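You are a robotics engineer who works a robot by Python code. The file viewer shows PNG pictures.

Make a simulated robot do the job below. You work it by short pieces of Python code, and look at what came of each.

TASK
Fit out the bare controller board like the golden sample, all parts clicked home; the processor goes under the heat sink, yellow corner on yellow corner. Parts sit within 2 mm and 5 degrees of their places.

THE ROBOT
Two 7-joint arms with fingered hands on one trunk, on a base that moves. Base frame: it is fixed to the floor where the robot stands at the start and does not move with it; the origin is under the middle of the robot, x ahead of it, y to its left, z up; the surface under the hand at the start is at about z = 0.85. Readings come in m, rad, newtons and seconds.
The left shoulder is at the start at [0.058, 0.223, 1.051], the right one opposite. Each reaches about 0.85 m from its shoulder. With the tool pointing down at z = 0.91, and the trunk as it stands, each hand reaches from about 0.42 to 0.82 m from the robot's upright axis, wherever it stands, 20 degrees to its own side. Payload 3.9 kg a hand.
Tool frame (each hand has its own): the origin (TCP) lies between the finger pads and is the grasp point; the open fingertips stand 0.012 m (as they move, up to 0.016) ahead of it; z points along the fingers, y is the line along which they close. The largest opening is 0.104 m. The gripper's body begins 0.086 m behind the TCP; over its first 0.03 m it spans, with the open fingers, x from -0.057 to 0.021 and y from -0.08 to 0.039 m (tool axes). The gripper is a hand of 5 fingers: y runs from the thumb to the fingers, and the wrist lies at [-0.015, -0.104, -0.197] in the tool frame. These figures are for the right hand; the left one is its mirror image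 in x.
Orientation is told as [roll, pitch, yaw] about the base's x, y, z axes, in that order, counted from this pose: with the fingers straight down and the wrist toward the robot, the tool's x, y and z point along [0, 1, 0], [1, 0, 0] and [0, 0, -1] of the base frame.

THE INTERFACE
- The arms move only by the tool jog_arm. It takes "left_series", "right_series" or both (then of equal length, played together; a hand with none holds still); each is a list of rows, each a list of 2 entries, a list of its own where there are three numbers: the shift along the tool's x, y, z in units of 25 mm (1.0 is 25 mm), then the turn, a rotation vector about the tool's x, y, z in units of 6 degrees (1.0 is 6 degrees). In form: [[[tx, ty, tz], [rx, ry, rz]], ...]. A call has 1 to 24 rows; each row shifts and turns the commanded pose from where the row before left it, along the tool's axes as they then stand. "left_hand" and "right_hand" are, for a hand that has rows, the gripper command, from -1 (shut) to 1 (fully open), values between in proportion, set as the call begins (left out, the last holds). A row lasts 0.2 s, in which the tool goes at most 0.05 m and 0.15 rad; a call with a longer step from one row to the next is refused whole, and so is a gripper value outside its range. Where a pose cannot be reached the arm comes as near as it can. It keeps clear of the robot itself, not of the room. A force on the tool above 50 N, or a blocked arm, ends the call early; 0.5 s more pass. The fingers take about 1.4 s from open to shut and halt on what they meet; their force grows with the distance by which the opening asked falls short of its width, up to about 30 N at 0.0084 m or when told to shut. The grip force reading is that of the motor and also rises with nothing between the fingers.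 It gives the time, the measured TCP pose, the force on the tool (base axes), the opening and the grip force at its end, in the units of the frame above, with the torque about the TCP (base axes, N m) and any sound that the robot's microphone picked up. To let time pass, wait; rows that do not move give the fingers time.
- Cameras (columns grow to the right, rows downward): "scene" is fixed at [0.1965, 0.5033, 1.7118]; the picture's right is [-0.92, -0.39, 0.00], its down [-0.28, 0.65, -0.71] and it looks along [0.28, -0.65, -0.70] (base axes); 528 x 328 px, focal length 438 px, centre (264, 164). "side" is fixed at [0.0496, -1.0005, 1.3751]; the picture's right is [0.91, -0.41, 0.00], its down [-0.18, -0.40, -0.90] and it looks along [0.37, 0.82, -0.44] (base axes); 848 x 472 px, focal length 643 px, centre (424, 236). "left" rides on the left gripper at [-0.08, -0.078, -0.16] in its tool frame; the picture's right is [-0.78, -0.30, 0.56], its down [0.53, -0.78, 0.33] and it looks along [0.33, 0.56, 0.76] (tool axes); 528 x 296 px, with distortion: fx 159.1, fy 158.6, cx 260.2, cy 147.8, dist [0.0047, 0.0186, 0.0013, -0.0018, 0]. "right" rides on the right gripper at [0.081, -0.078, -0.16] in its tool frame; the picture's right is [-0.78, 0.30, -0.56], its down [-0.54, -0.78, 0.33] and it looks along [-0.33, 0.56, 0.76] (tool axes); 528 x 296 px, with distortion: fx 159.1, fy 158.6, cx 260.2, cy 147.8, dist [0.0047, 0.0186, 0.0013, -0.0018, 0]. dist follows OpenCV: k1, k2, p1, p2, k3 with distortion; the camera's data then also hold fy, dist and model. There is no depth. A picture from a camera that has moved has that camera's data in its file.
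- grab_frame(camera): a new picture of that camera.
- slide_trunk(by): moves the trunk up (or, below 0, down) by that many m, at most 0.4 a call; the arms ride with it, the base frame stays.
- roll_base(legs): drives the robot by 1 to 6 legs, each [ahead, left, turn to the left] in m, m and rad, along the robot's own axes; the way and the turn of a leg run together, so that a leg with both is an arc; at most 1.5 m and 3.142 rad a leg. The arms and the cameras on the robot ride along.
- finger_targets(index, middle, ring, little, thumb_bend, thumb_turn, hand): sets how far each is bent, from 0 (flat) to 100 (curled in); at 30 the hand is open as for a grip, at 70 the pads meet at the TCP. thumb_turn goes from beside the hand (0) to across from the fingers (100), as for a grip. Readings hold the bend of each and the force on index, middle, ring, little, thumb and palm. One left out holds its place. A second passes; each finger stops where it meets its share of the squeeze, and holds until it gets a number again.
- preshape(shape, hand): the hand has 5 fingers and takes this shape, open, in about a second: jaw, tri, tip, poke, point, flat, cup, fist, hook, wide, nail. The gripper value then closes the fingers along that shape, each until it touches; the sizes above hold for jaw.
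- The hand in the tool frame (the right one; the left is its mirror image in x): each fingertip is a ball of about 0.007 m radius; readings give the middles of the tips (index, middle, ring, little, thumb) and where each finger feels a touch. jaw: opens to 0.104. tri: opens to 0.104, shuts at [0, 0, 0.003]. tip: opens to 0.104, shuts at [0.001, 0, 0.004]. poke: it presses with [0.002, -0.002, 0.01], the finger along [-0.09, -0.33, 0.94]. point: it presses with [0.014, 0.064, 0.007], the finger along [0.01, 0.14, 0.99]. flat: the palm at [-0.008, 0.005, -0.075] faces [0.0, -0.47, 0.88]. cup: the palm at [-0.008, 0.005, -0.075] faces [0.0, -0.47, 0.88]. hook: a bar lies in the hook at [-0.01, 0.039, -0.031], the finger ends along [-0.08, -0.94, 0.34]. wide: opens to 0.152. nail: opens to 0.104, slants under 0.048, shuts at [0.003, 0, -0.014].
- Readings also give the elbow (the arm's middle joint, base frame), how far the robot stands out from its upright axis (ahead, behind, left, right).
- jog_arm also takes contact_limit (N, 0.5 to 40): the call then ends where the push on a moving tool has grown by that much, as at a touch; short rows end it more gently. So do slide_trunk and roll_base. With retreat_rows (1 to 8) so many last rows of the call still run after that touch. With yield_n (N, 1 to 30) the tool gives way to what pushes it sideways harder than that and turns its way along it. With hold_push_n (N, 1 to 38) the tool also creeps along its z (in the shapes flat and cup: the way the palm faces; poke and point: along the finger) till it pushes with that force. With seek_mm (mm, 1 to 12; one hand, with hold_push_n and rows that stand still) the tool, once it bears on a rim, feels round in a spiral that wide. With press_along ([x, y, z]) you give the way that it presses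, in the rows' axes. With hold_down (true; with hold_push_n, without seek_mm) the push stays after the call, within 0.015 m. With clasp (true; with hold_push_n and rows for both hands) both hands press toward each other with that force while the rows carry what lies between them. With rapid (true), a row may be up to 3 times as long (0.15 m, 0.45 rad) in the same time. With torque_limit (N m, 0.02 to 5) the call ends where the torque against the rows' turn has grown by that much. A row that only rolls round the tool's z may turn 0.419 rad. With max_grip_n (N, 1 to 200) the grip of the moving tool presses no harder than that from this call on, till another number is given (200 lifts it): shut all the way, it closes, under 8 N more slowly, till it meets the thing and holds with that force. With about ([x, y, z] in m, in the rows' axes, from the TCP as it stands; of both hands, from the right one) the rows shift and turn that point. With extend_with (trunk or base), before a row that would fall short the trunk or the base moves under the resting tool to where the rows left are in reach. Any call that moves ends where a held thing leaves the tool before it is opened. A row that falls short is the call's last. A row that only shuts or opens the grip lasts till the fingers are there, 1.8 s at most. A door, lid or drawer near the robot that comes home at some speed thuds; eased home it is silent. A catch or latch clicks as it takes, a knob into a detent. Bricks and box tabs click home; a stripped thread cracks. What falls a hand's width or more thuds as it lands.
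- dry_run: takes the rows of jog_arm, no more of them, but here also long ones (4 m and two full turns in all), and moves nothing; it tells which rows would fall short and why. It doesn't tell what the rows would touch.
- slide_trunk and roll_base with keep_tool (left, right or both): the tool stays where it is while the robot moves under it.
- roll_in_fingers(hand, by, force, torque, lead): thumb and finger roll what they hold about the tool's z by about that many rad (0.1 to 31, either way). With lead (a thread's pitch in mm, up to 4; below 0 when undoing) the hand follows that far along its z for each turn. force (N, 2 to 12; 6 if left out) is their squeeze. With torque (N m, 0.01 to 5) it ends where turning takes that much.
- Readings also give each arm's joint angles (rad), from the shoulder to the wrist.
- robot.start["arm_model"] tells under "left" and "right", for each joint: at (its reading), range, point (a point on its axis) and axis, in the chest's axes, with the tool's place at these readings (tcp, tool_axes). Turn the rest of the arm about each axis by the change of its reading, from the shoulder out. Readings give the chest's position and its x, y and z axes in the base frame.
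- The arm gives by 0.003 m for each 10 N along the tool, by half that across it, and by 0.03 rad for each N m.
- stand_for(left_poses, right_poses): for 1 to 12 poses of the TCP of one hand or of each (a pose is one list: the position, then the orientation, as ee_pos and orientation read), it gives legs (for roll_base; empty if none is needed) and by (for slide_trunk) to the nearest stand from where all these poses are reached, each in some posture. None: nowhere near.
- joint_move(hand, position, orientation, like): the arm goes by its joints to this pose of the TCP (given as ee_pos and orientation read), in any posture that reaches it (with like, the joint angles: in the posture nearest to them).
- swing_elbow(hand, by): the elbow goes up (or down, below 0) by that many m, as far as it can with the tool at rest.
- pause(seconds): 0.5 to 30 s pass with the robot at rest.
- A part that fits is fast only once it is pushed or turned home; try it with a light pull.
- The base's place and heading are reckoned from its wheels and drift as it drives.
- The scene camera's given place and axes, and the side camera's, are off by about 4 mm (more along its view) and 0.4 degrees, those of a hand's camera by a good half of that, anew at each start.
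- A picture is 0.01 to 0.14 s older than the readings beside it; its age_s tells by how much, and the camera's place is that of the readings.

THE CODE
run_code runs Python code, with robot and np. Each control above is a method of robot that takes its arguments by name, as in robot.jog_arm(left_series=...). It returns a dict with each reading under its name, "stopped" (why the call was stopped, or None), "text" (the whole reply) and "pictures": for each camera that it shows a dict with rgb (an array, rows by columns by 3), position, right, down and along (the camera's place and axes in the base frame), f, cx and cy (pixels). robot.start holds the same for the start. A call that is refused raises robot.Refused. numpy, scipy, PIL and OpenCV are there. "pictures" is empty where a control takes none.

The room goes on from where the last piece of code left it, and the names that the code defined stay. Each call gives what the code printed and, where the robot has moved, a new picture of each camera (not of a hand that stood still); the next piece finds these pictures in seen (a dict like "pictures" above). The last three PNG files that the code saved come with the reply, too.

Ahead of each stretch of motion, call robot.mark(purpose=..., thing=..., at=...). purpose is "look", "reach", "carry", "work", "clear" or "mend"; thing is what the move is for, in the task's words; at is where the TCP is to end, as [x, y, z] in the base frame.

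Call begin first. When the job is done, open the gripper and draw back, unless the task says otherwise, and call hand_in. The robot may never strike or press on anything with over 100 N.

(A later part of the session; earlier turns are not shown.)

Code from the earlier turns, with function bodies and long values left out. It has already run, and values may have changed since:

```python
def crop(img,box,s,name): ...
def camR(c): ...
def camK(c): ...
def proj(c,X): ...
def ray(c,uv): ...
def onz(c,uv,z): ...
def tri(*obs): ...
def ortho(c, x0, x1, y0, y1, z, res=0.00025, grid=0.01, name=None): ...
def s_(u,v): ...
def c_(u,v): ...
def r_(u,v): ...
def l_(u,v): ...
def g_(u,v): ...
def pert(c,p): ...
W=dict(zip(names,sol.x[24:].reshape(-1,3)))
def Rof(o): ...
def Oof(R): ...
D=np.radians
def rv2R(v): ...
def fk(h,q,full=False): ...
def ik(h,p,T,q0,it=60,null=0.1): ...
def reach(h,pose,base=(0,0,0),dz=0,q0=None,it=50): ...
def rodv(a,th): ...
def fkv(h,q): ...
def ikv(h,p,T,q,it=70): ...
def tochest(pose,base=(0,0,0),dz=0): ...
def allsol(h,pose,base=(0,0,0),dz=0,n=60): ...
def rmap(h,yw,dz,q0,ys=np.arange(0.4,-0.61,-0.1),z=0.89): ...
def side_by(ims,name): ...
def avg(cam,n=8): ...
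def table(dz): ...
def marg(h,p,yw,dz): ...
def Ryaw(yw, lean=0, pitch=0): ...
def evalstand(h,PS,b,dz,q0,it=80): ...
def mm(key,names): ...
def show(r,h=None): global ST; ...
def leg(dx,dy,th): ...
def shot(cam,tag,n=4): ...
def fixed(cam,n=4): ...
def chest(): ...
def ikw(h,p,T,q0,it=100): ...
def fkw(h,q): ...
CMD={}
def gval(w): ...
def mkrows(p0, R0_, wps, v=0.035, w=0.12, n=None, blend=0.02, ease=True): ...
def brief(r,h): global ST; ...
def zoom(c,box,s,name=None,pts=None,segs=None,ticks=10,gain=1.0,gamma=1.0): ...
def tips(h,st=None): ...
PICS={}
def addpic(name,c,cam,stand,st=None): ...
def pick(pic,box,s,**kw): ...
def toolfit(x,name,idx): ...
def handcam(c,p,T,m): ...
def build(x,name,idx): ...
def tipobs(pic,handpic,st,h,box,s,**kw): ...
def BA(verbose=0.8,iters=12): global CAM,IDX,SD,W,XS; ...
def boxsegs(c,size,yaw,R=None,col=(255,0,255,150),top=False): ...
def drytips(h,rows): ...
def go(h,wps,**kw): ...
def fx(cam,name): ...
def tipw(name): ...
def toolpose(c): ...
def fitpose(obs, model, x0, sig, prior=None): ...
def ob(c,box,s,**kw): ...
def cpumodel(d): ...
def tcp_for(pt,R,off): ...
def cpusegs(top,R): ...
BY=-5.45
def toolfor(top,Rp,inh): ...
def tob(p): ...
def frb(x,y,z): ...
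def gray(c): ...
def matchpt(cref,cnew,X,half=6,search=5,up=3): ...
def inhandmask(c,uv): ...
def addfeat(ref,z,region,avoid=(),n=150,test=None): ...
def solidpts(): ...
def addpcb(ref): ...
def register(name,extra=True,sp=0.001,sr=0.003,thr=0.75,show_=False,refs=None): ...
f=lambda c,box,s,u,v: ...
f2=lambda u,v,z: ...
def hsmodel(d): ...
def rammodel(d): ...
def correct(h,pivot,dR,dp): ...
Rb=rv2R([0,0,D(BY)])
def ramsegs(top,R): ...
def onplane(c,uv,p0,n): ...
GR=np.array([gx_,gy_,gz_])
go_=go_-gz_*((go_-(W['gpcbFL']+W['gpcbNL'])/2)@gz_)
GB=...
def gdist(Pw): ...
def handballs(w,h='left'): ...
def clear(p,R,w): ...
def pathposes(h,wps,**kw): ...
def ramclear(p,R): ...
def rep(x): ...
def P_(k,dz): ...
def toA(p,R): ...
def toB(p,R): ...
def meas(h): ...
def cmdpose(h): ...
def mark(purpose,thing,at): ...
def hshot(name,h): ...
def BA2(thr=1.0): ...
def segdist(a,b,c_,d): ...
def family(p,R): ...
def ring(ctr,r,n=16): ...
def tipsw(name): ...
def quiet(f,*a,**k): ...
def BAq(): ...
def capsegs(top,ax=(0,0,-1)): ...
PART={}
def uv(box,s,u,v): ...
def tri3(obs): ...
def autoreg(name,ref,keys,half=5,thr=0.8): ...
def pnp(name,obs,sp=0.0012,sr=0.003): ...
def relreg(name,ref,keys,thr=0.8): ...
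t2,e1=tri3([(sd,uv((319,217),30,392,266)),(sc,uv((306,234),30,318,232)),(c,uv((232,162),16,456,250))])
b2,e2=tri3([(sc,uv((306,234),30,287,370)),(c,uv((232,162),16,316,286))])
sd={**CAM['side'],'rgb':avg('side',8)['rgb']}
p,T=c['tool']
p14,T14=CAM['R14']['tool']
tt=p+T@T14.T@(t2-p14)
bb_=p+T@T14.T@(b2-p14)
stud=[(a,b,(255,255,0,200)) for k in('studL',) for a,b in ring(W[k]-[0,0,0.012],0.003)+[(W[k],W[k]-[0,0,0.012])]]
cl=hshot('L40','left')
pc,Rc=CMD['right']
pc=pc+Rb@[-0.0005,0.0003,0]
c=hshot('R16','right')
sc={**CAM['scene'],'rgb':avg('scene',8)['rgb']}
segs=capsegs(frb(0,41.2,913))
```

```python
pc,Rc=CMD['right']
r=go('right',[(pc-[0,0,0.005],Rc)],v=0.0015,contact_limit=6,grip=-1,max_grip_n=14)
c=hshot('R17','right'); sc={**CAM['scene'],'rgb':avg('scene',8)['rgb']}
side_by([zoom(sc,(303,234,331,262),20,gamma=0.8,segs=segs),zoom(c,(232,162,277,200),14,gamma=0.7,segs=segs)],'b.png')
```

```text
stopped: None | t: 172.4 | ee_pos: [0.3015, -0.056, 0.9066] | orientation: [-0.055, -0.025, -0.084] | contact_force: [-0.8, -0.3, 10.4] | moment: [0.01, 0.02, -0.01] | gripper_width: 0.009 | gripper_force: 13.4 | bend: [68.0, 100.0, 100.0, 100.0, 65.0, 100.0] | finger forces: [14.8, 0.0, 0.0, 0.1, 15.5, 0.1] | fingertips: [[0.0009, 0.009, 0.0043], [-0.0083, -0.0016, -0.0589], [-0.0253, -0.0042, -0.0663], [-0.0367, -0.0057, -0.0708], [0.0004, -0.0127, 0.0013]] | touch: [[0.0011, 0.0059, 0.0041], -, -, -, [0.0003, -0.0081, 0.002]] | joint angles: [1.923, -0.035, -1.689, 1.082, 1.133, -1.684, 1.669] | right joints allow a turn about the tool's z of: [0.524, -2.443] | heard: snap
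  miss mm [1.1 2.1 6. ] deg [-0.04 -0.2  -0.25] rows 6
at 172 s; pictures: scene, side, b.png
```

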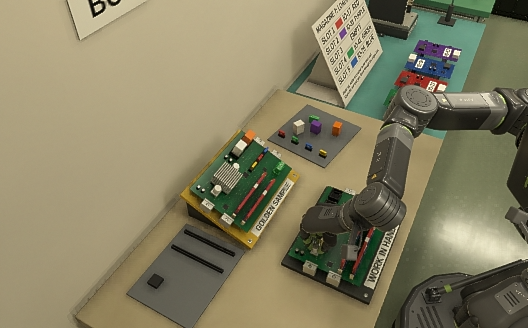

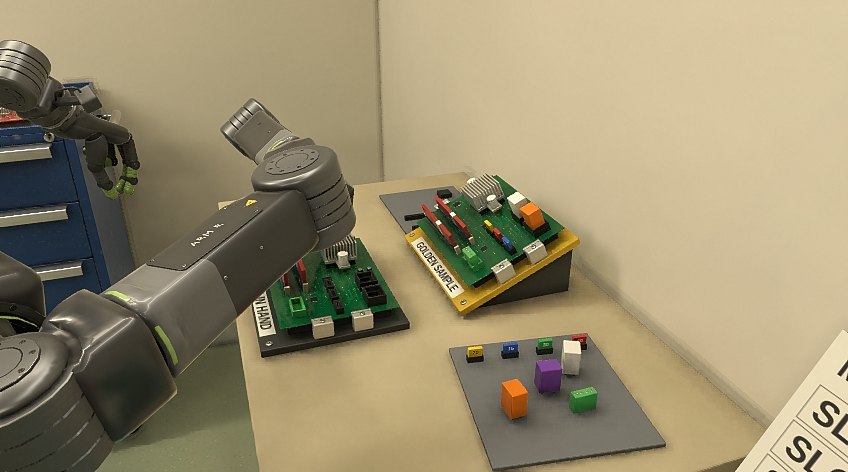

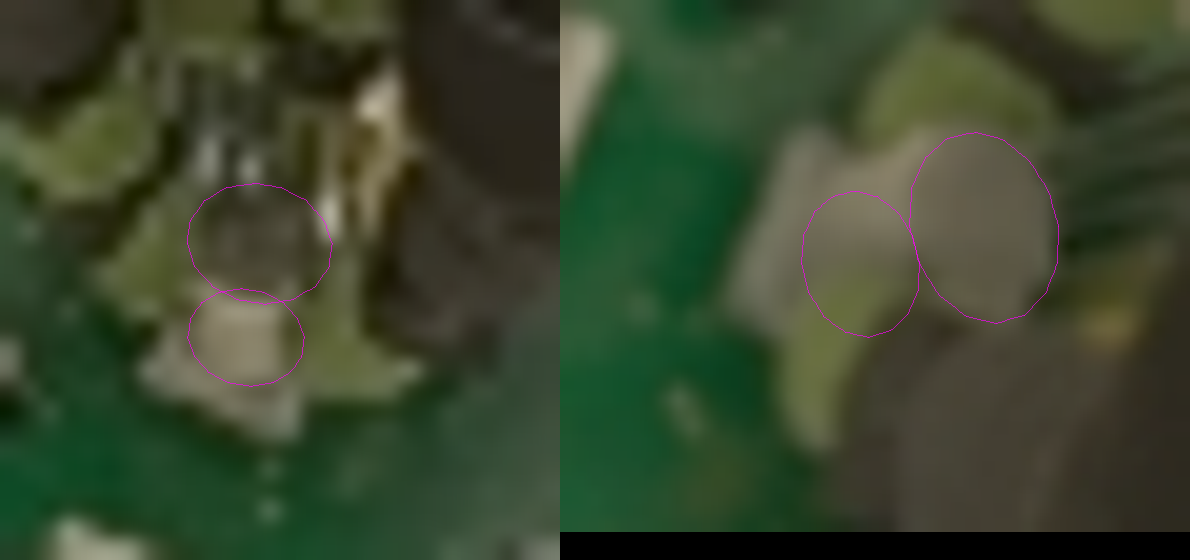

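```python
pc,Rc=CMD['right']
mark('work','second white cap (light pull)',pc+[0,0,0.007])
r=go('right',[(np.r_[pc[:2]+[0,0.0005],0.9098],Rc)],n=4,still=2)
print(GR,go_,GB[:12])
s0={**CAM['side'],'rgb':avg('side',12)['rgb']}
def fusesegs(top,yw,h=0.0125,col=(255,0,255,170)):
    R=rv2R([0,0,D(yw)]); return boxsegs(np.array(top)-[0,0,h/2],[0.005,0.019,h],0,R=R)
segs=[]
for k in('fY','fB','fG'): segs+=fusesegs(W[k],76)+boxsegs(np.r_[W[k][:2],0.860],[0.009,0.023,0.008],0,R=rv2R([0,0,D(76)]))
side_by([zoom(s0,(460,335,560,365),14,segs=segs)],'a.png')
zoom(s0,(460,335,560,365),14,'b.png')
zoom(s0,(475,212,525,262),20,'c.png')
```

```text
stopped: None | t: 173.6 | ee_pos: [0.3011, -0.0571, 0.9086] | orientation: [-0.06, -0.02, -0.084] | contact_force: [0.7, -0.2, -3.7] | mean force: [0.54, -0.46, -2.71] | moment: [0.01, -0.07, -0.03] | gripper_width: 0.0085 | gripper_force: 13.7 | bend: [68.0, 100.0, 100.0, 100.0, 65.0, 100.0] | finger forces: [13.4, 0.0, 0.0, 0.0, 13.2, 0.0] | fingertips: [[0.0009, 0.009, 0.0043], [-0.0083, -0.0016, -0.0589], [-0.0253, -0.0042, -0.0663], [-0.0367, -0.0057, -0.0708], [0.0004, -0.0127, 0.0013]] | touch: [[0.0006, 0.0045, 0.0037], -, -, -, [-0.0006, -0.0079, 0.0018]] | joint angles: [1.929, -0.037, -1.682, 1.08, 1.136, -1.695, 1.663] | right joints allow a turn about the tool's z of: [0.524, -2.269]
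  miss mm [ 0.7  0.6 -1.2] deg [-0.3   0.11 -0.25] rows 6
[[ 0.9011 -0.0916  0.4238]
 [ 0.102   0.9948 -0.0017]
 [-0.4214  0.0447  0.9058]] [ 0.5635 -0.1272  0.9454] [((-146, 62), (-184, 84), (-33, -21.5)), ((-74, -46), (65, 83), (-22, 5)), ((-18, 10), (65, 83), (-22, 5)), ((-117, 53), (-170, 70), (-22, 0)), ((-26, 26), (-26, 26), (0, 41)), ((-10, 10), (26, 51), (0, 15)), ((-8, 8), (33, 49), (0, 31)), ((20, 42), (52, 61), (0, 11)), ((-71, -63), (-78, 56), (0, 34)), ((-98, -90), (-78, 56), (0, 34)), ((-72, -62), (56, 64), (0, 15)), ((10, 35), (-155, -80), (0, 41))]
at 174 s; pictures: scene, side, a.png, b.png, c.png
```

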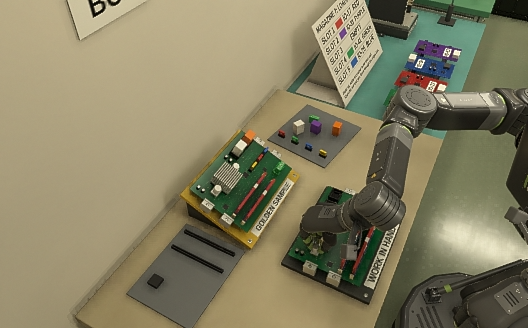

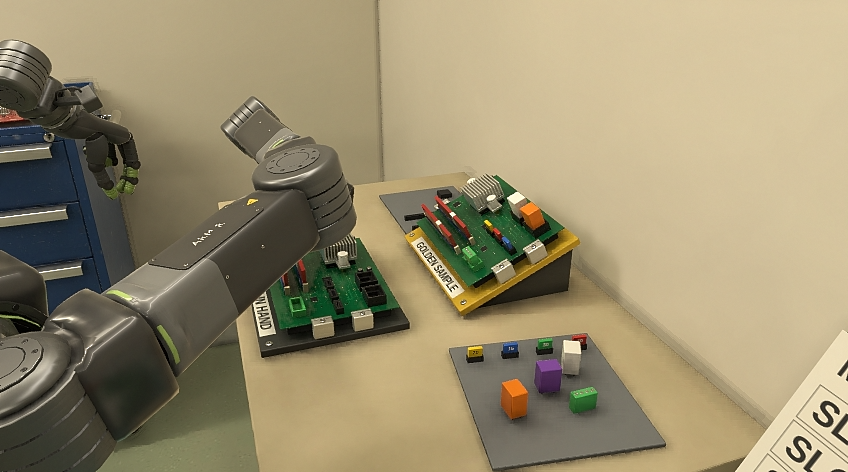

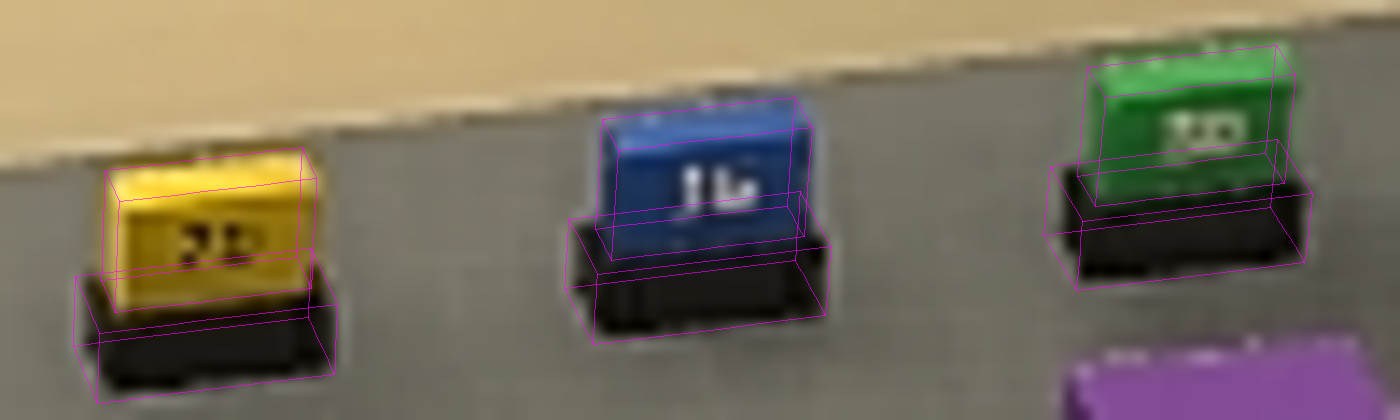

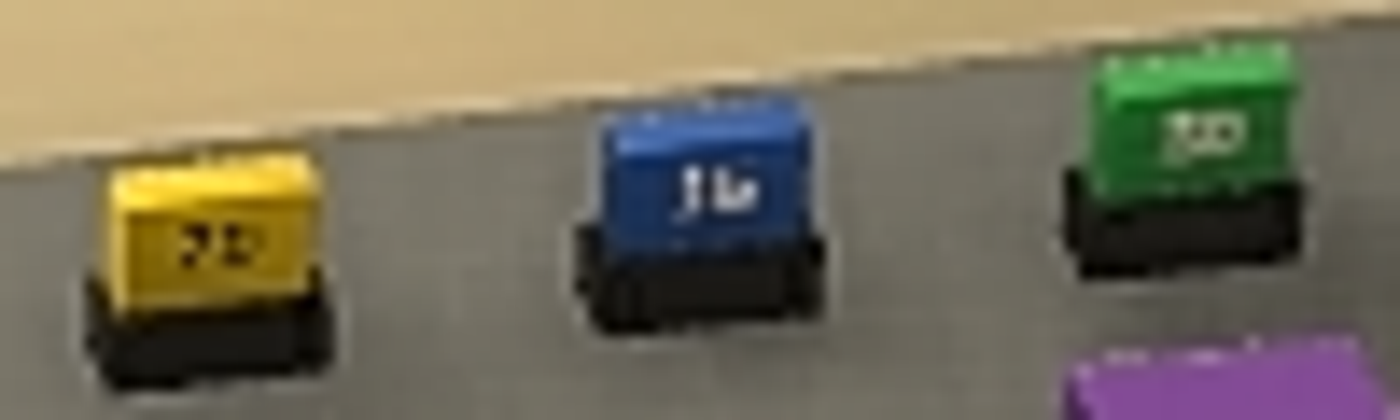

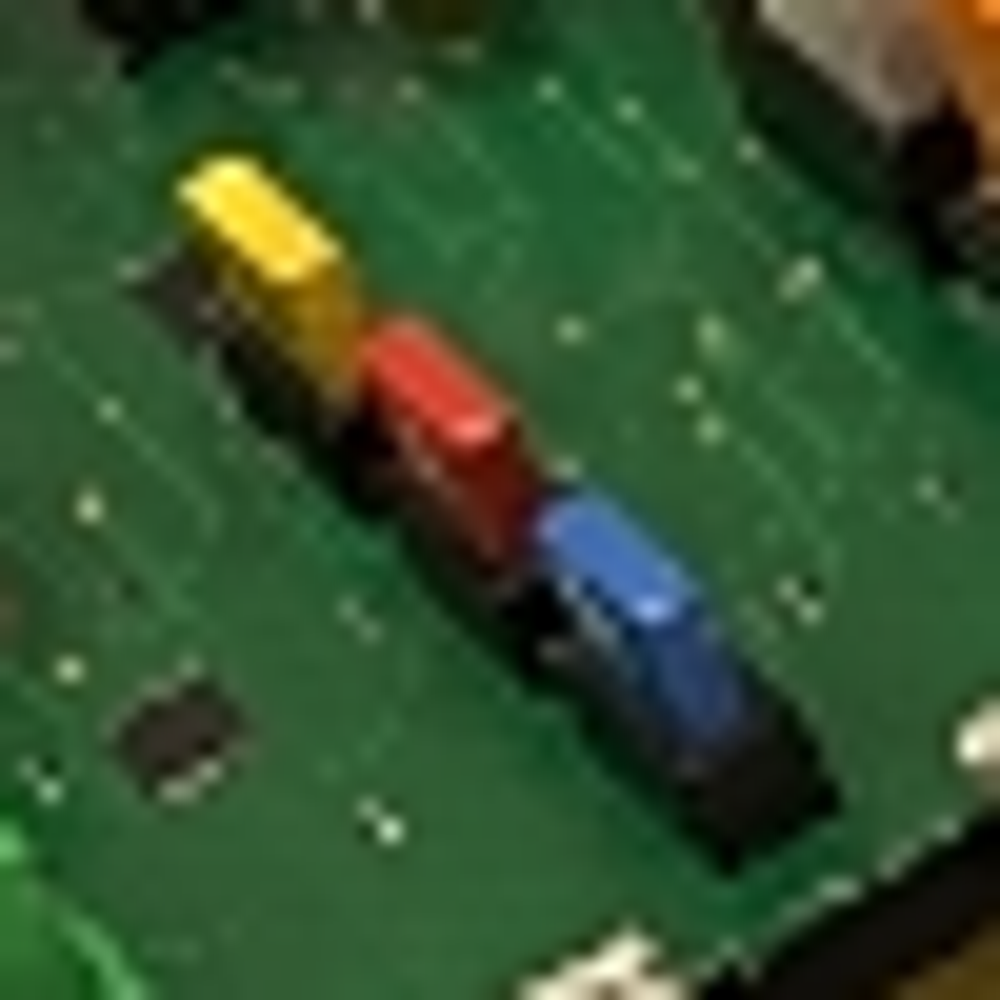

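```python
def tog(X): return np.round((X-go_)@GR.T*1000,1)
for nm,a,b,d in [('Y',(260,220),(480,62),(367,345)),('R',(438,385),(575,118),(393,398)),('B',(615,557),(660,165),(421,453))]:
    X,e=tri3([(s0,uv((475,212),20,*a)),(CAM['R2'],uv((60,0),6,*b)),(CAM['R3'],uv((170,20),6,*d))]); print(nm,tog(X),e)
X,e=tri3([(s0,uv((440,170),8,235,655)),(CAM['R2'],uv((60,0),6,586,254)),(CAM['R3'],uv((170,20),6,309,456))]); print('plug',tog(X),e)
print([tog(W[k]) for k in('gwhite','gorange','gnutR','gnutL','glab1','glab2')])
for k in('f1','f2','f3','p','r1','r2'):
    P=np.array([tob(W[k+s]) for s in('FL','FR','NR','NL')]); print(k,np.round(P.mean(0),1))
pc,Rc=CMD['right']
Rf=Ryaw(76); pg=np.r_[W['fY'][:2],W['fY'][2]-0.0013]
wps=[(pc+[0,0.002,0.04],Rc),(pc+[0.002,-0.04,0.055],Ryaw(0)),(np.array([0.335,-0.30,0.955]),Ryaw(48)),(pg+[-0.005,0.012,0.055],Rf),(pg+[0,0,0.025],Rf)]
go('right',wps,v=0.04,w=0.13,dry=True)
for p_,R_ in pathposes('right',wps,v=0.04,w=0.13,n=None,blend=0.02,ease=True):
    B=handballs(0.02,'right'); d=gdist(p_+B[:,:3]@R_.T/1000)-B[:,3]; print(np.round(p_,3),round(np.degrees(Oof(R_))[2]),round(d.min()),np.round(tob(p_)))
```

```text
Y [-31.8 -86.5  21.9] [ 0.2 -0.3 -0.1  0.2 -0.3  0.3]
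R [ -31.8 -118.3   21.2] [ 0.  -0.1 -0.1  0.  -0.1  0.2]
B [ -32.1 -150.3   21.4] [ 0.1 -0.1  0.1  0.2 -0.2 -0.2]
plug [ -86.5 -132.1   24.5] [ 0.1 -0.1 -0.   0.2  0.  -0.2]
[array([ 23.6, -95.4,  41.1]), array([  23.3, -140.6,   41. ]), array([  0. , -41.3,  31.3]), array([ 0.3, 41. , 31.5]), array([-93.6, -27.4,  33.9]), array([-66.5, -27.5,  33.7])]
f1 [-32.4 -85.8 890.5]
f2 [ -32.9 -117.2  890.7]
f3 [ -33.2 -149.6  890.4]
p [ -88.1 -130.8  892.8]
r1 [ 22.1 -94.8 896.4]
r2 [  22.1 -139.3  896.8]
every row is in reach
right fingertips at the last pose, as now bent (base frame): [[0.39, -0.388, 0.897], [0.396, -0.401, 0.96], [0.412, -0.407, 0.967], [0.423, -0.411, 0.972], [0.386, -0.41, 0.899]]
[ 0.306 -0.06   0.925] -5 115 [  1.  41. 924.]
[ 0.306 -0.066  0.951] -5 121 [  2.  35. 951.]
[ 0.308 -0.099  0.963] 0 120 [  6.   3. 963.]
[ 0.312 -0.128  0.963] 7 114 [ 13. -26. 964.]
[ 0.316 -0.157  0.962] 13 108 [ 19. -54. 962.]
[ 0.319 -0.185  0.961] 20 101 [ 26. -82. 961.]
[ 0.323 -0.214  0.959] 27 98 [  32. -110.  959.]
[ 0.327 -0.242  0.958] 34 100 [  39. -138.  958.]
[ 0.331 -0.27   0.956] 41 101 [  45. -166.  956.]
[ 0.336 -0.298  0.955] 48 95 [  53. -193.  955.]
[ 0.347 -0.321  0.949] 55 87 [  66. -215.  949.]
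[ 0.358 -0.343  0.943] 61 83 [  80. -236.  943.]
[ 0.37  -0.365  0.937] 68 84 [  94. -256.  938.]
[ 0.382 -0.386  0.93 ] 75 89 [ 107. -277.  930.]
[ 0.387 -0.397  0.911] 76 86 [ 113. -287.  911.]
[ 0.389 -0.401  0.901] 76 84 [ 115. -291.  901.]
at 174 s; pictures: scene, side
```

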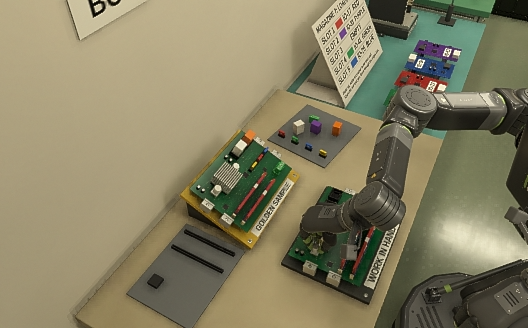

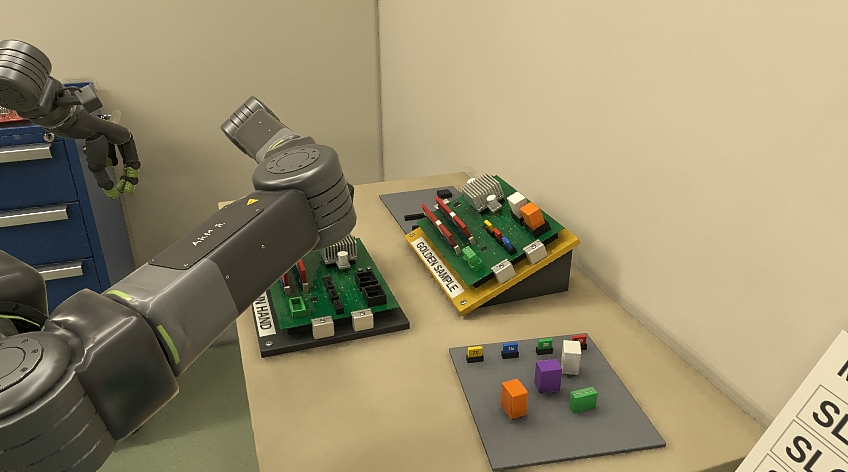

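```python
mark('clear','second white cap',pc+[0,0,0.04])
r=go('right',[(pc-[0,0,0.0005],Rc)],n=2,grip=gval(0.022),still=1)
wps=[(pc+[0,0.002,0.04],Rc),(pc+[0.002,-0.04,0.055],Ryaw(0)),(np.array([0.335,-0.30,0.955]),Ryaw(48)),(pg+[-0.003,0.008,0.055],Rf),(pg+[0,0,0.03],Rf),(pg+[0,0,0.001],Rf)]
mark('reach','yellow fuse',pg)
r=go('right',wps,v=0.04,w=0.13,blend=0.015,still=1)
c=hshot('R18','right')
zoom(c,(190,100,330,240),8,'a.png',gamma=0.85,pts={**{k:W[k] for k in['fB','fG','tr1']},**tipsw('R18')},segs=fusesegs(W['fY'],76))
zoom(fx('scene','R18'),(305,135,345,170),20,'b.png',pts=tipsw('R18'),segs=fusesegs(W['fY'],76))
```

```text
stopped: None | t: 175.4 | ee_pos: [0.2999, -0.0579, 0.9095] | orientation: [-0.06, -0.02, -0.084] | contact_force: [0.5, 1.1, -0.2] | moment: [0.02, 0.0, -0.01] | gripper_width: 0.0214 | gripper_force: 0.0 | bend: [61.0, 93.0, 95.0, 96.0, 62.0, 100.0] | finger forces: [0.0, 0.0, 0.0, 0.0, 0.0, 0.0] | fingertips: [[-0.0003, 0.0179, 0.0032], [-0.0093, -0.0039, -0.0473], [-0.0244, -0.0067, -0.0561], [-0.0359, -0.0077, -0.0621], [0.0004, -0.0196, 0.0019]] | joint angles: [1.929, -0.037, -1.681, 1.084, 1.136, -1.696, 1.665] | right joints allow a turn about the tool's z of: [0.524, -2.269]
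  miss mm [-0.5 -0.2  0.2] deg [-0.3   0.11 -0.25] rows 3
stopped: None | t: 179.8 | ee_pos: [0.3872, -0.3974, 0.8781] | orientation: [0.001, -0.001, 1.343] | contact_force: [0.5, 0.2, -0.9] | moment: [-0.01, 0.03, 0.03] | gripper_width: 0.0214 | gripper_force: 0.0 | bend: [61.0, 93.0, 95.0, 96.0, 62.0, 100.0] | finger forces: [0.1, 0.0, 0.0, 0.0, 0.0, 0.0] | fingertips: [[-0.0003, 0.0179, 0.0032], [-0.0092, -0.0035, -0.0465], [-0.0244, -0.0067, -0.0561], [-0.0354, -0.0091, -0.0618], [0.0004, -0.0196, 0.0019]] | joint angles: [1.724, 1.227, -1.459, 1.679, 1.822, -1.063, -0.412] | right joints allow a turn about the tool's z of: [3.316, -2.443]
  miss mm [-0.9 -0.5  1.2] deg [0.07 0.04 0.11] rows 17
at 180 s; pictures: scene, right, side, a.png, b.png
```

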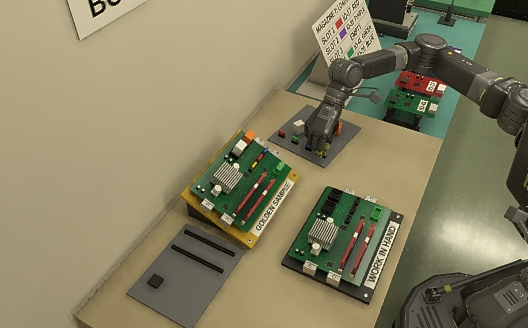

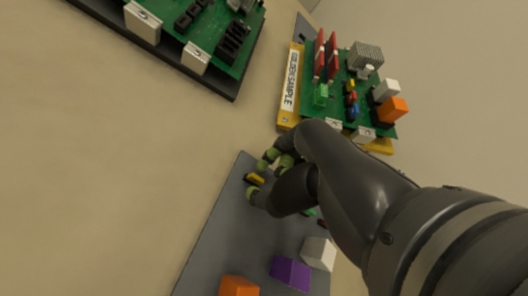

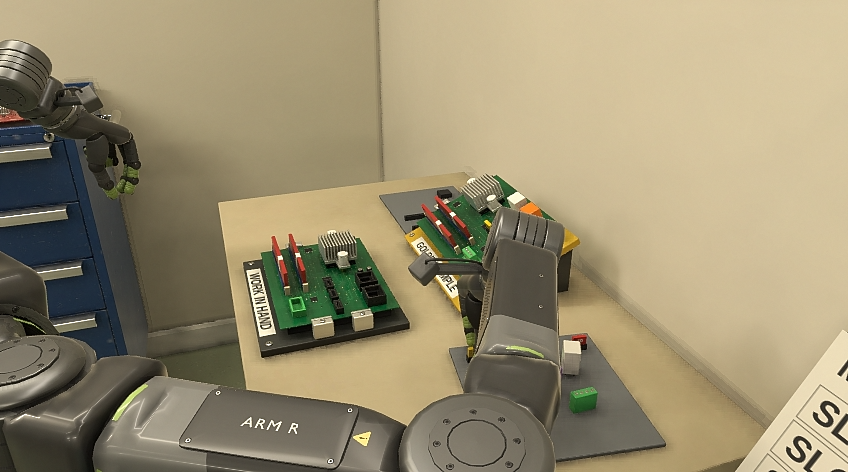

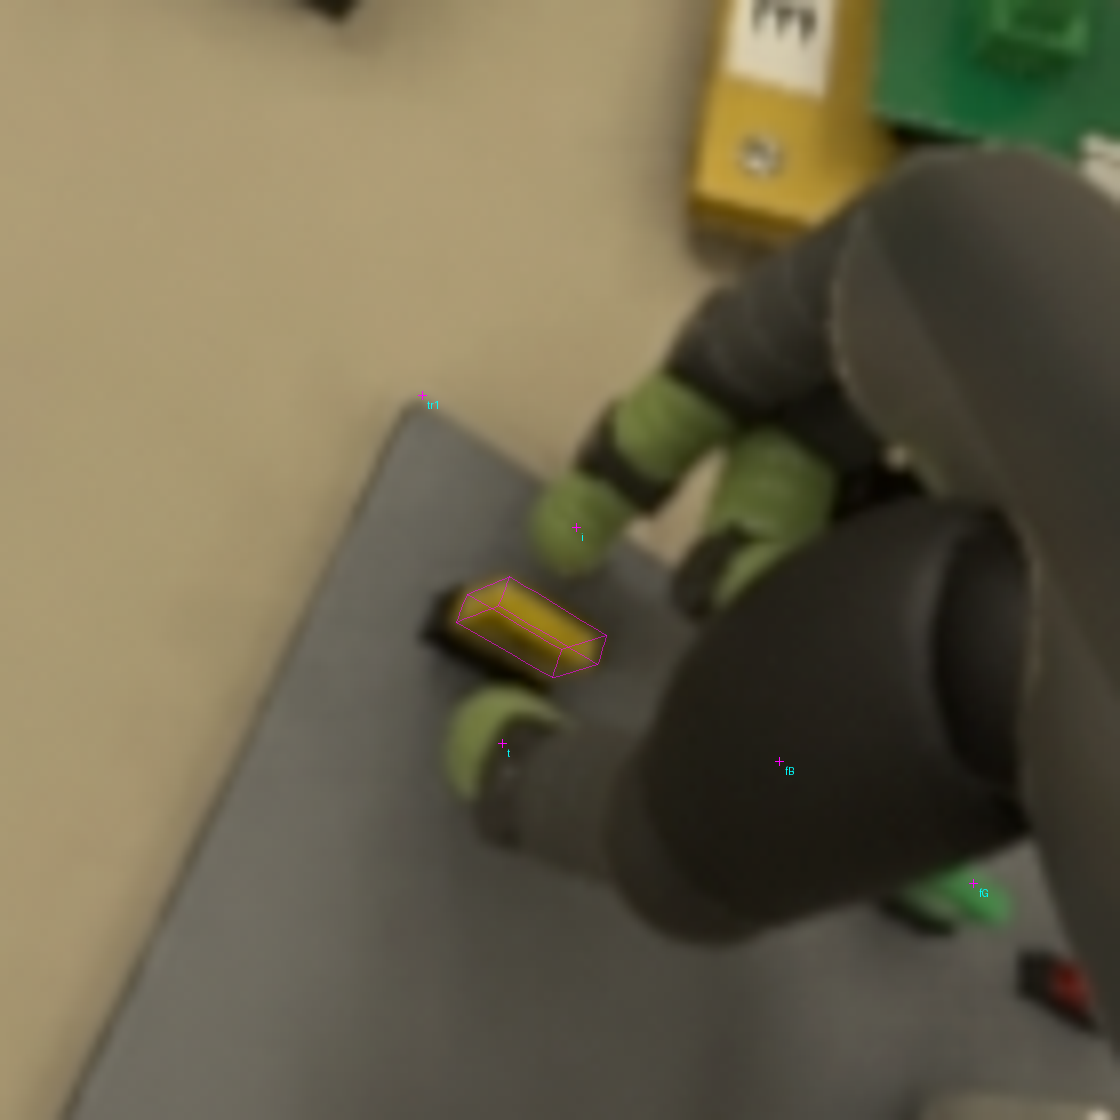

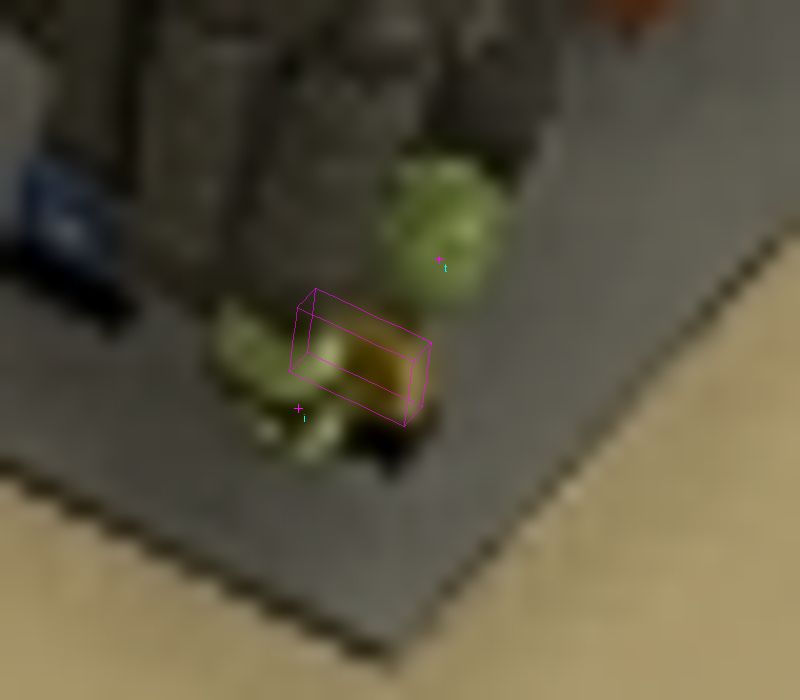

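```python
def prj(c,keys): return {k:W[k] for k in keys}
side_by([zoom(c,(110,0,270,110),5,gamma=0.85,pts=prj(c,['clampR1','clampR2','baseFR','pcbFR'])),zoom(c,(290,30,420,160),5,gamma=0.85,pts=prj(c,['gwhite','gorange','gnutR','gclR1','gclR2','glab1','glab2','gscrL']))],'a.png')
zoom(c,(200,200,350,296),8,'b.png',gamma=0.85,pts=prj(c,['white','purple','orange','fG','fR']),segs=[(PART[k]['X'][i],PART[k]['X'][(i+1)%4]) for k in('white','purple','orange') for i in range(4)])
```

```text
at 180 s; pictures: a.png, b.png
```

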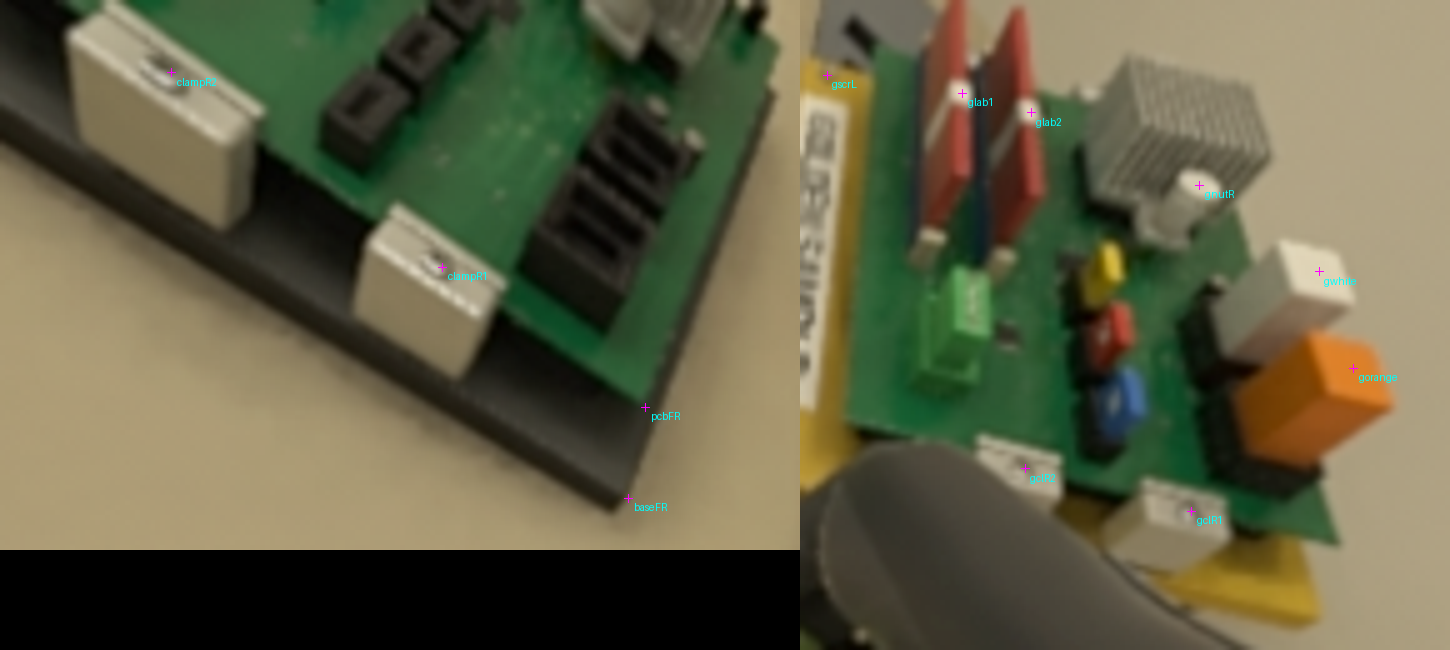

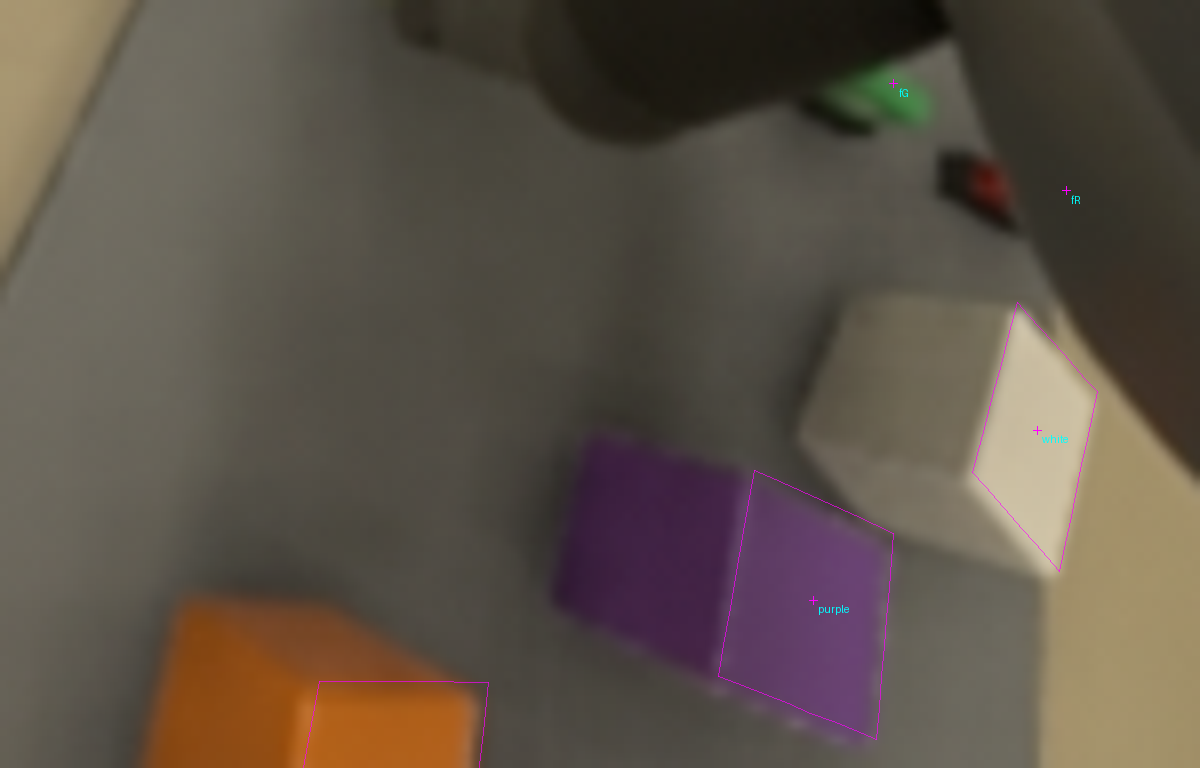

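```python
pick('R18',(190,100,330,240),8,tr1=(416,398),gscrR=(761,155),fY=(548,619))
pick('R18',(110,0,270,110),5,clampR2=(163,73),clampR1=(435,266),baseFR=(627,494),pcbFR=(645,408))
pick('R18',(290,30,420,160),5,gwhite=(1317-800,272),gorange=(1351-800,368),gnutR=(1198-800,185),glab1=(961-800,93),glab2=(1031-800,113),gclR1=(1188-800,511),gclR2=(1023-800,467))
pick('R18',(200,200,350,296),8,white=(1032,434),purple=(806,607))
st={'right_fingertips':PICS['R18']['tipsT']}
tipobs('scene','R18',st,'right',(305,135,345,170),20,t=(443,252))
BAq(); c=CAM['R18']; p,T=c['tool']; print('tool-cmd',np.round((p-CMD['right'][0])*1000,1),'fuse top in tool',np.round(T.T@(W['fY']-p)*1000,1),W['fY'])
```

```text
right [ 1.9 -0.1  1.6 -2.7 -2.1  3.1] +- [0.3 0.3 0.3 0.9 1.  1.1]
st2 [  6.5   1.2 -14.5] +- [0.5 0.7 1.3]
R2 [ 0.3 -0.2 -0.4  0.2  0.2  0.3]
R3 [-0.3 -0.2  0.4 -0.1  0.1 -0.2]
R4 [ 0.1 -0.1 -0.1 -0.5 -0.1  0.6]
R5 [ 0.1 -0.8 -0.  -0.1  0.2  0.2]
R7 [ 0.2  0.1  0.4  0.5 -0.5 -0.3]
R10 [-0.1  0.6  0.5  0.4  0.4 -0.8]
R13 [-0.6  0.6  0.5 -0.3  0.3 -0.1]
R18 [ 0.7  0.3  0.2 -0.  -0.1 -0.2]
  off pcbFL R3 [-1.5  0.1]
  off r1NL L16 [-1.5 -1. ]
rms px 0.2852438141510996
0], [-0.6, 0.2], [0.3, -2.5], [-0.8, 0.2], [-0.7, -0.3], [-1.0, -0.1], [0.1, 0.3], [-0.1, 0.2], [-0.4, 0.1], [-0.4, 0.0], [-0.8, 0.3], [-0.5, 0.2], [-0.5, 0.3]]
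tool-cmd [0.3 0.  0.7] fuse top in tool [ 0.5 -0.2  0.3] [ 0.3886 -0.4013  0.8773]
at 180 s; pictures: none, as the robot has not moved
```

```python
pc,Rc=CMD['right']
r=go('right',[(pc+Rc@[0,0.0005,0.0023],Rc)],n=1,grip=-1,max_grip_n=7,still=4)
c=hshot('R19','right')
LK=['tr1','gscrR','clampR2','clampR1','baseFR','gwhite','gorange','gnutR','glab1','glab2','gclR1','gclR2']+[PART[k]['X'][i] for k in('white','purple','orange') for i in range(4)]
c=relreg('R19','R18',LK); p,T=c['tool']; print('fuse top in tool',np.round(T.T@(W['fY']-p)*1000,1))
bF=(235,158,280,198)
side_by([zoom(c,bF,16,gamma=0.7,pts=tipsw('R19'),segs=fusesegs(W['fY'],76)),zoom(c,bF,16,gamma=0.7)],'a.png')
```

```text
stopped: None | t: 181.2 | ee_pos: [0.389, -0.3963, 0.8754] | orientation: [0.001, -0.001, 1.343] | contact_force: [0.3, 0.1, 0.1] | mean force: [-0.11, -0.1, 0.47] | moment: [0.02, -0.05, -0.02] | gripper_width: 0.0005 | gripper_force: 7.4 | bend: [69.0, 96.0, 98.0, 99.0, 69.0, 100.0] | finger forces: [7.1, 0.0, 0.0, 0.0, 7.0, 0.0] | fingertips: [[0.0006, 0.0058, 0.0037], [-0.0097, -0.0038, -0.0511], [-0.0252, -0.0073, -0.0606], [-0.0349, -0.008, -0.064], [0.0002, -0.0096, 0.0028]] | touch: [[0.0013, 0.0017, 0.004], -, -, -, [0.0, -0.0025, 0.0032]] | joint angles: [1.719, 1.223, -1.461, 1.677, 1.819, -1.056, -0.414] | right joints allow a turn about the tool's z of: [3.316, -2.443]
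  miss mm [0.8 0.1 0.8] deg [0.07 0.04 0.11] rows 5
pnp R19 7 median px 0.16 tool-cmd [1.  0.3 0.9] mrad [-1.5 -0.4  0.1]
fuse top in tool [ 1.1 -1.1 -1.8]
at 181 s; pictures: scene, right, side, a.png
```

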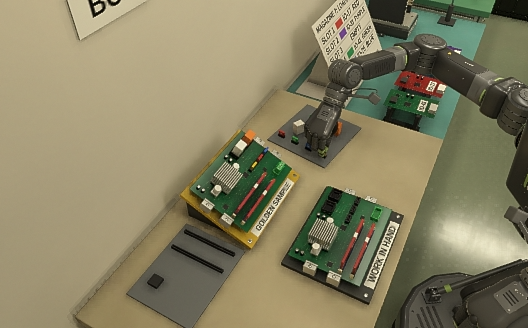

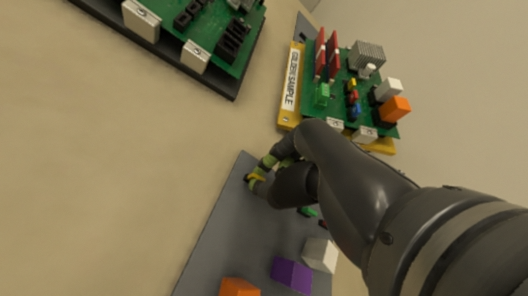

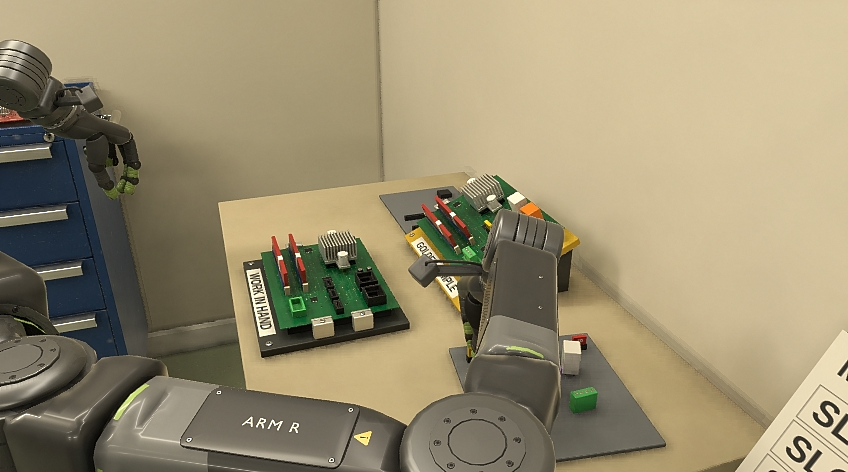

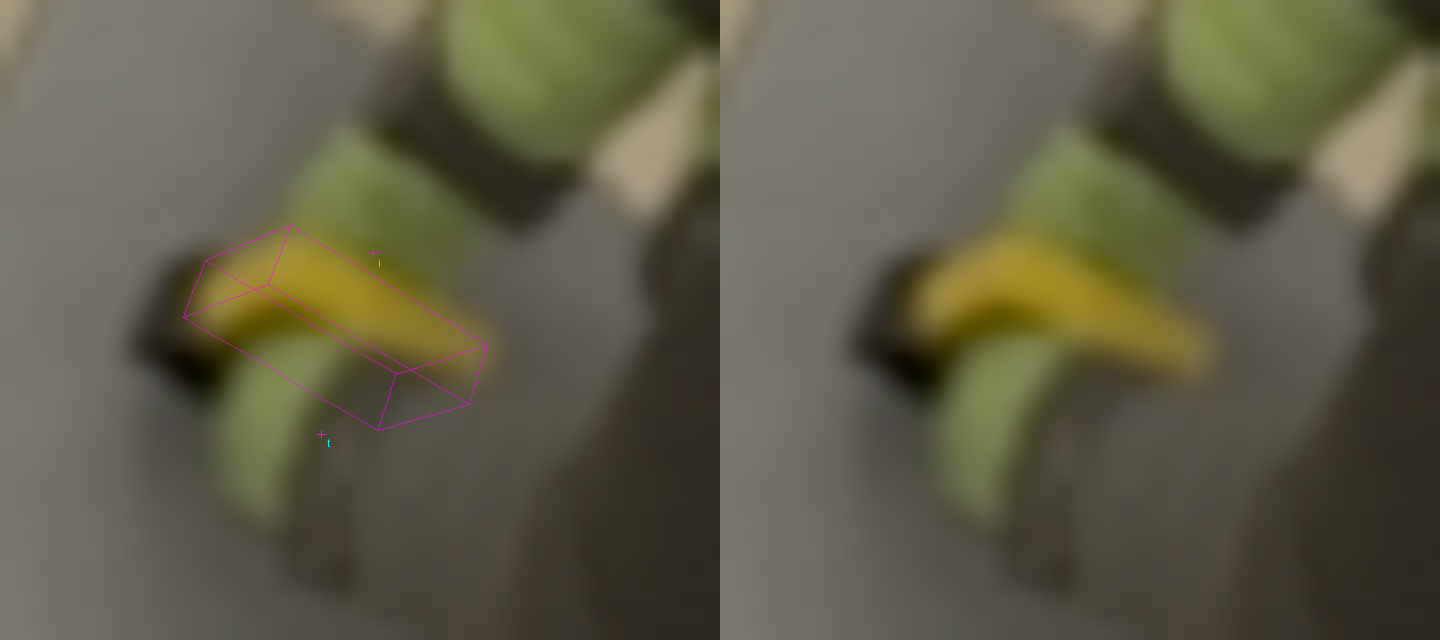

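```python
pc,Rc=CMD['right']; Rd=Ryaw(BY)
fT=np.array([0.001,-0.001,-0.0018]); FH={'Y':(-32.4,-85.8),'R':(-32.6,-117.5),'B':(-32.8,-149.5)}
pH=frb(*FH['Y'],917)-Rd@fT-[0,0,0.001]
mark('carry','yellow fuse',pH)
r=go('right',[(pc+[0,0,0.012],Rc)],v=0.004,contact_limit=6)
if not r['stopped']:
    wps=[(pc+[0,0,0.04],Rc),(np.array([0.345,-0.34,0.945]),Ryaw(52)),(pH+[0.006,-0.02,0.03],Ryaw(BY+6)),(pH+[0,0,0.018],Rd),(pH,Rd)]
    r=go('right',wps,v=0.035,w=0.13,blend=0.012,grip=-1,max_grip_n=10,still=1)
c=hshot('R20','right'); p,T=c['tool']
b20=(150,110,330,280)
zoom(c,b20,6,'a.png',gamma=0.8,pts={**prj(c,['chip2','chip3','postFR','postNR','capA','capB','chip1','pNL','pFL','pNR']),**tipsw('R20')})
side_by([zoom(fx('scene','R20'),(325,195,365,235),16,gamma=0.8),zoom(fx('side','R20'),(305,250,355,300),14,gamma=0.8)],'b.png')
```

```text
stopped: None | t: 183.4 | ee_pos: [0.3886, -0.3962, 0.8863] | orientation: [0.001, -0.001, 1.343] | contact_force: [0.7, 0.1, -0.6] | moment: [-0.02, -0.03, 0.0] | gripper_width: 0.0 | gripper_force: 7.3 | bend: [69.0, 100.0, 100.0, 100.0, 69.0, 100.0] | finger forces: [7.0, 0.0, 0.0, 0.1, 7.0, 0.0] | fingertips: [[0.0006, 0.0058, 0.0037], [-0.0087, -0.0021, -0.0591], [-0.0264, -0.0047, -0.0645], [-0.0374, -0.0062, -0.071], [0.0002, -0.0096, 0.0028]] | touch: [[0.0007, 0.0019, 0.0045], -, -, -, [0.0002, -0.004, 0.003]] | joint angles: [1.737, 1.22, -1.447, 1.674, 1.824, -1.086, -0.405] | right joints allow a turn about the tool's z of: [3.316, -2.443]
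  miss mm [ 0.4  0.2 -0.3] deg [0.07 0.04 0.11] rows 6
stopped: None | t: 187.7 | ee_pos: [0.2585, -0.1797, 0.9134] | orientation: [-0.003, -0.003, -0.081] | contact_force: [0.5, 0.7, 0.2] | moment: [-0.01, 0.01, 0.0] | gripper_width: 0.0 | gripper_force: 9.8 | bend: [69.0, 100.0, 100.0, 100.0, 70.0, 100.0] | finger forces: [10.2, 0.0, 0.0, 0.0, 10.2, 0.0] | fingertips: [[0.0006, 0.0058, 0.0037], [-0.0087, -0.0021, -0.0591], [-0.0255, -0.0039, -0.0652], [-0.0374, -0.0062, -0.071], [0.0002, -0.0096, 0.0028]] | touch: [[0.0018, 0.0016, 0.0034], -, -, -, [-0.0006, -0.0044, 0.0045]] | joint angles: [2.002, 0.361, -1.676, 1.787, 1.216, -1.784, 1.97] | right joints allow a turn about the tool's z of: [1.745, -4.189]
  miss mm [ 0.4  2.  -0.8] deg [-0.19 -0.15 -0.02] rows 16
at 188 s; pictures: scene, right, side, a.png, b.png
```

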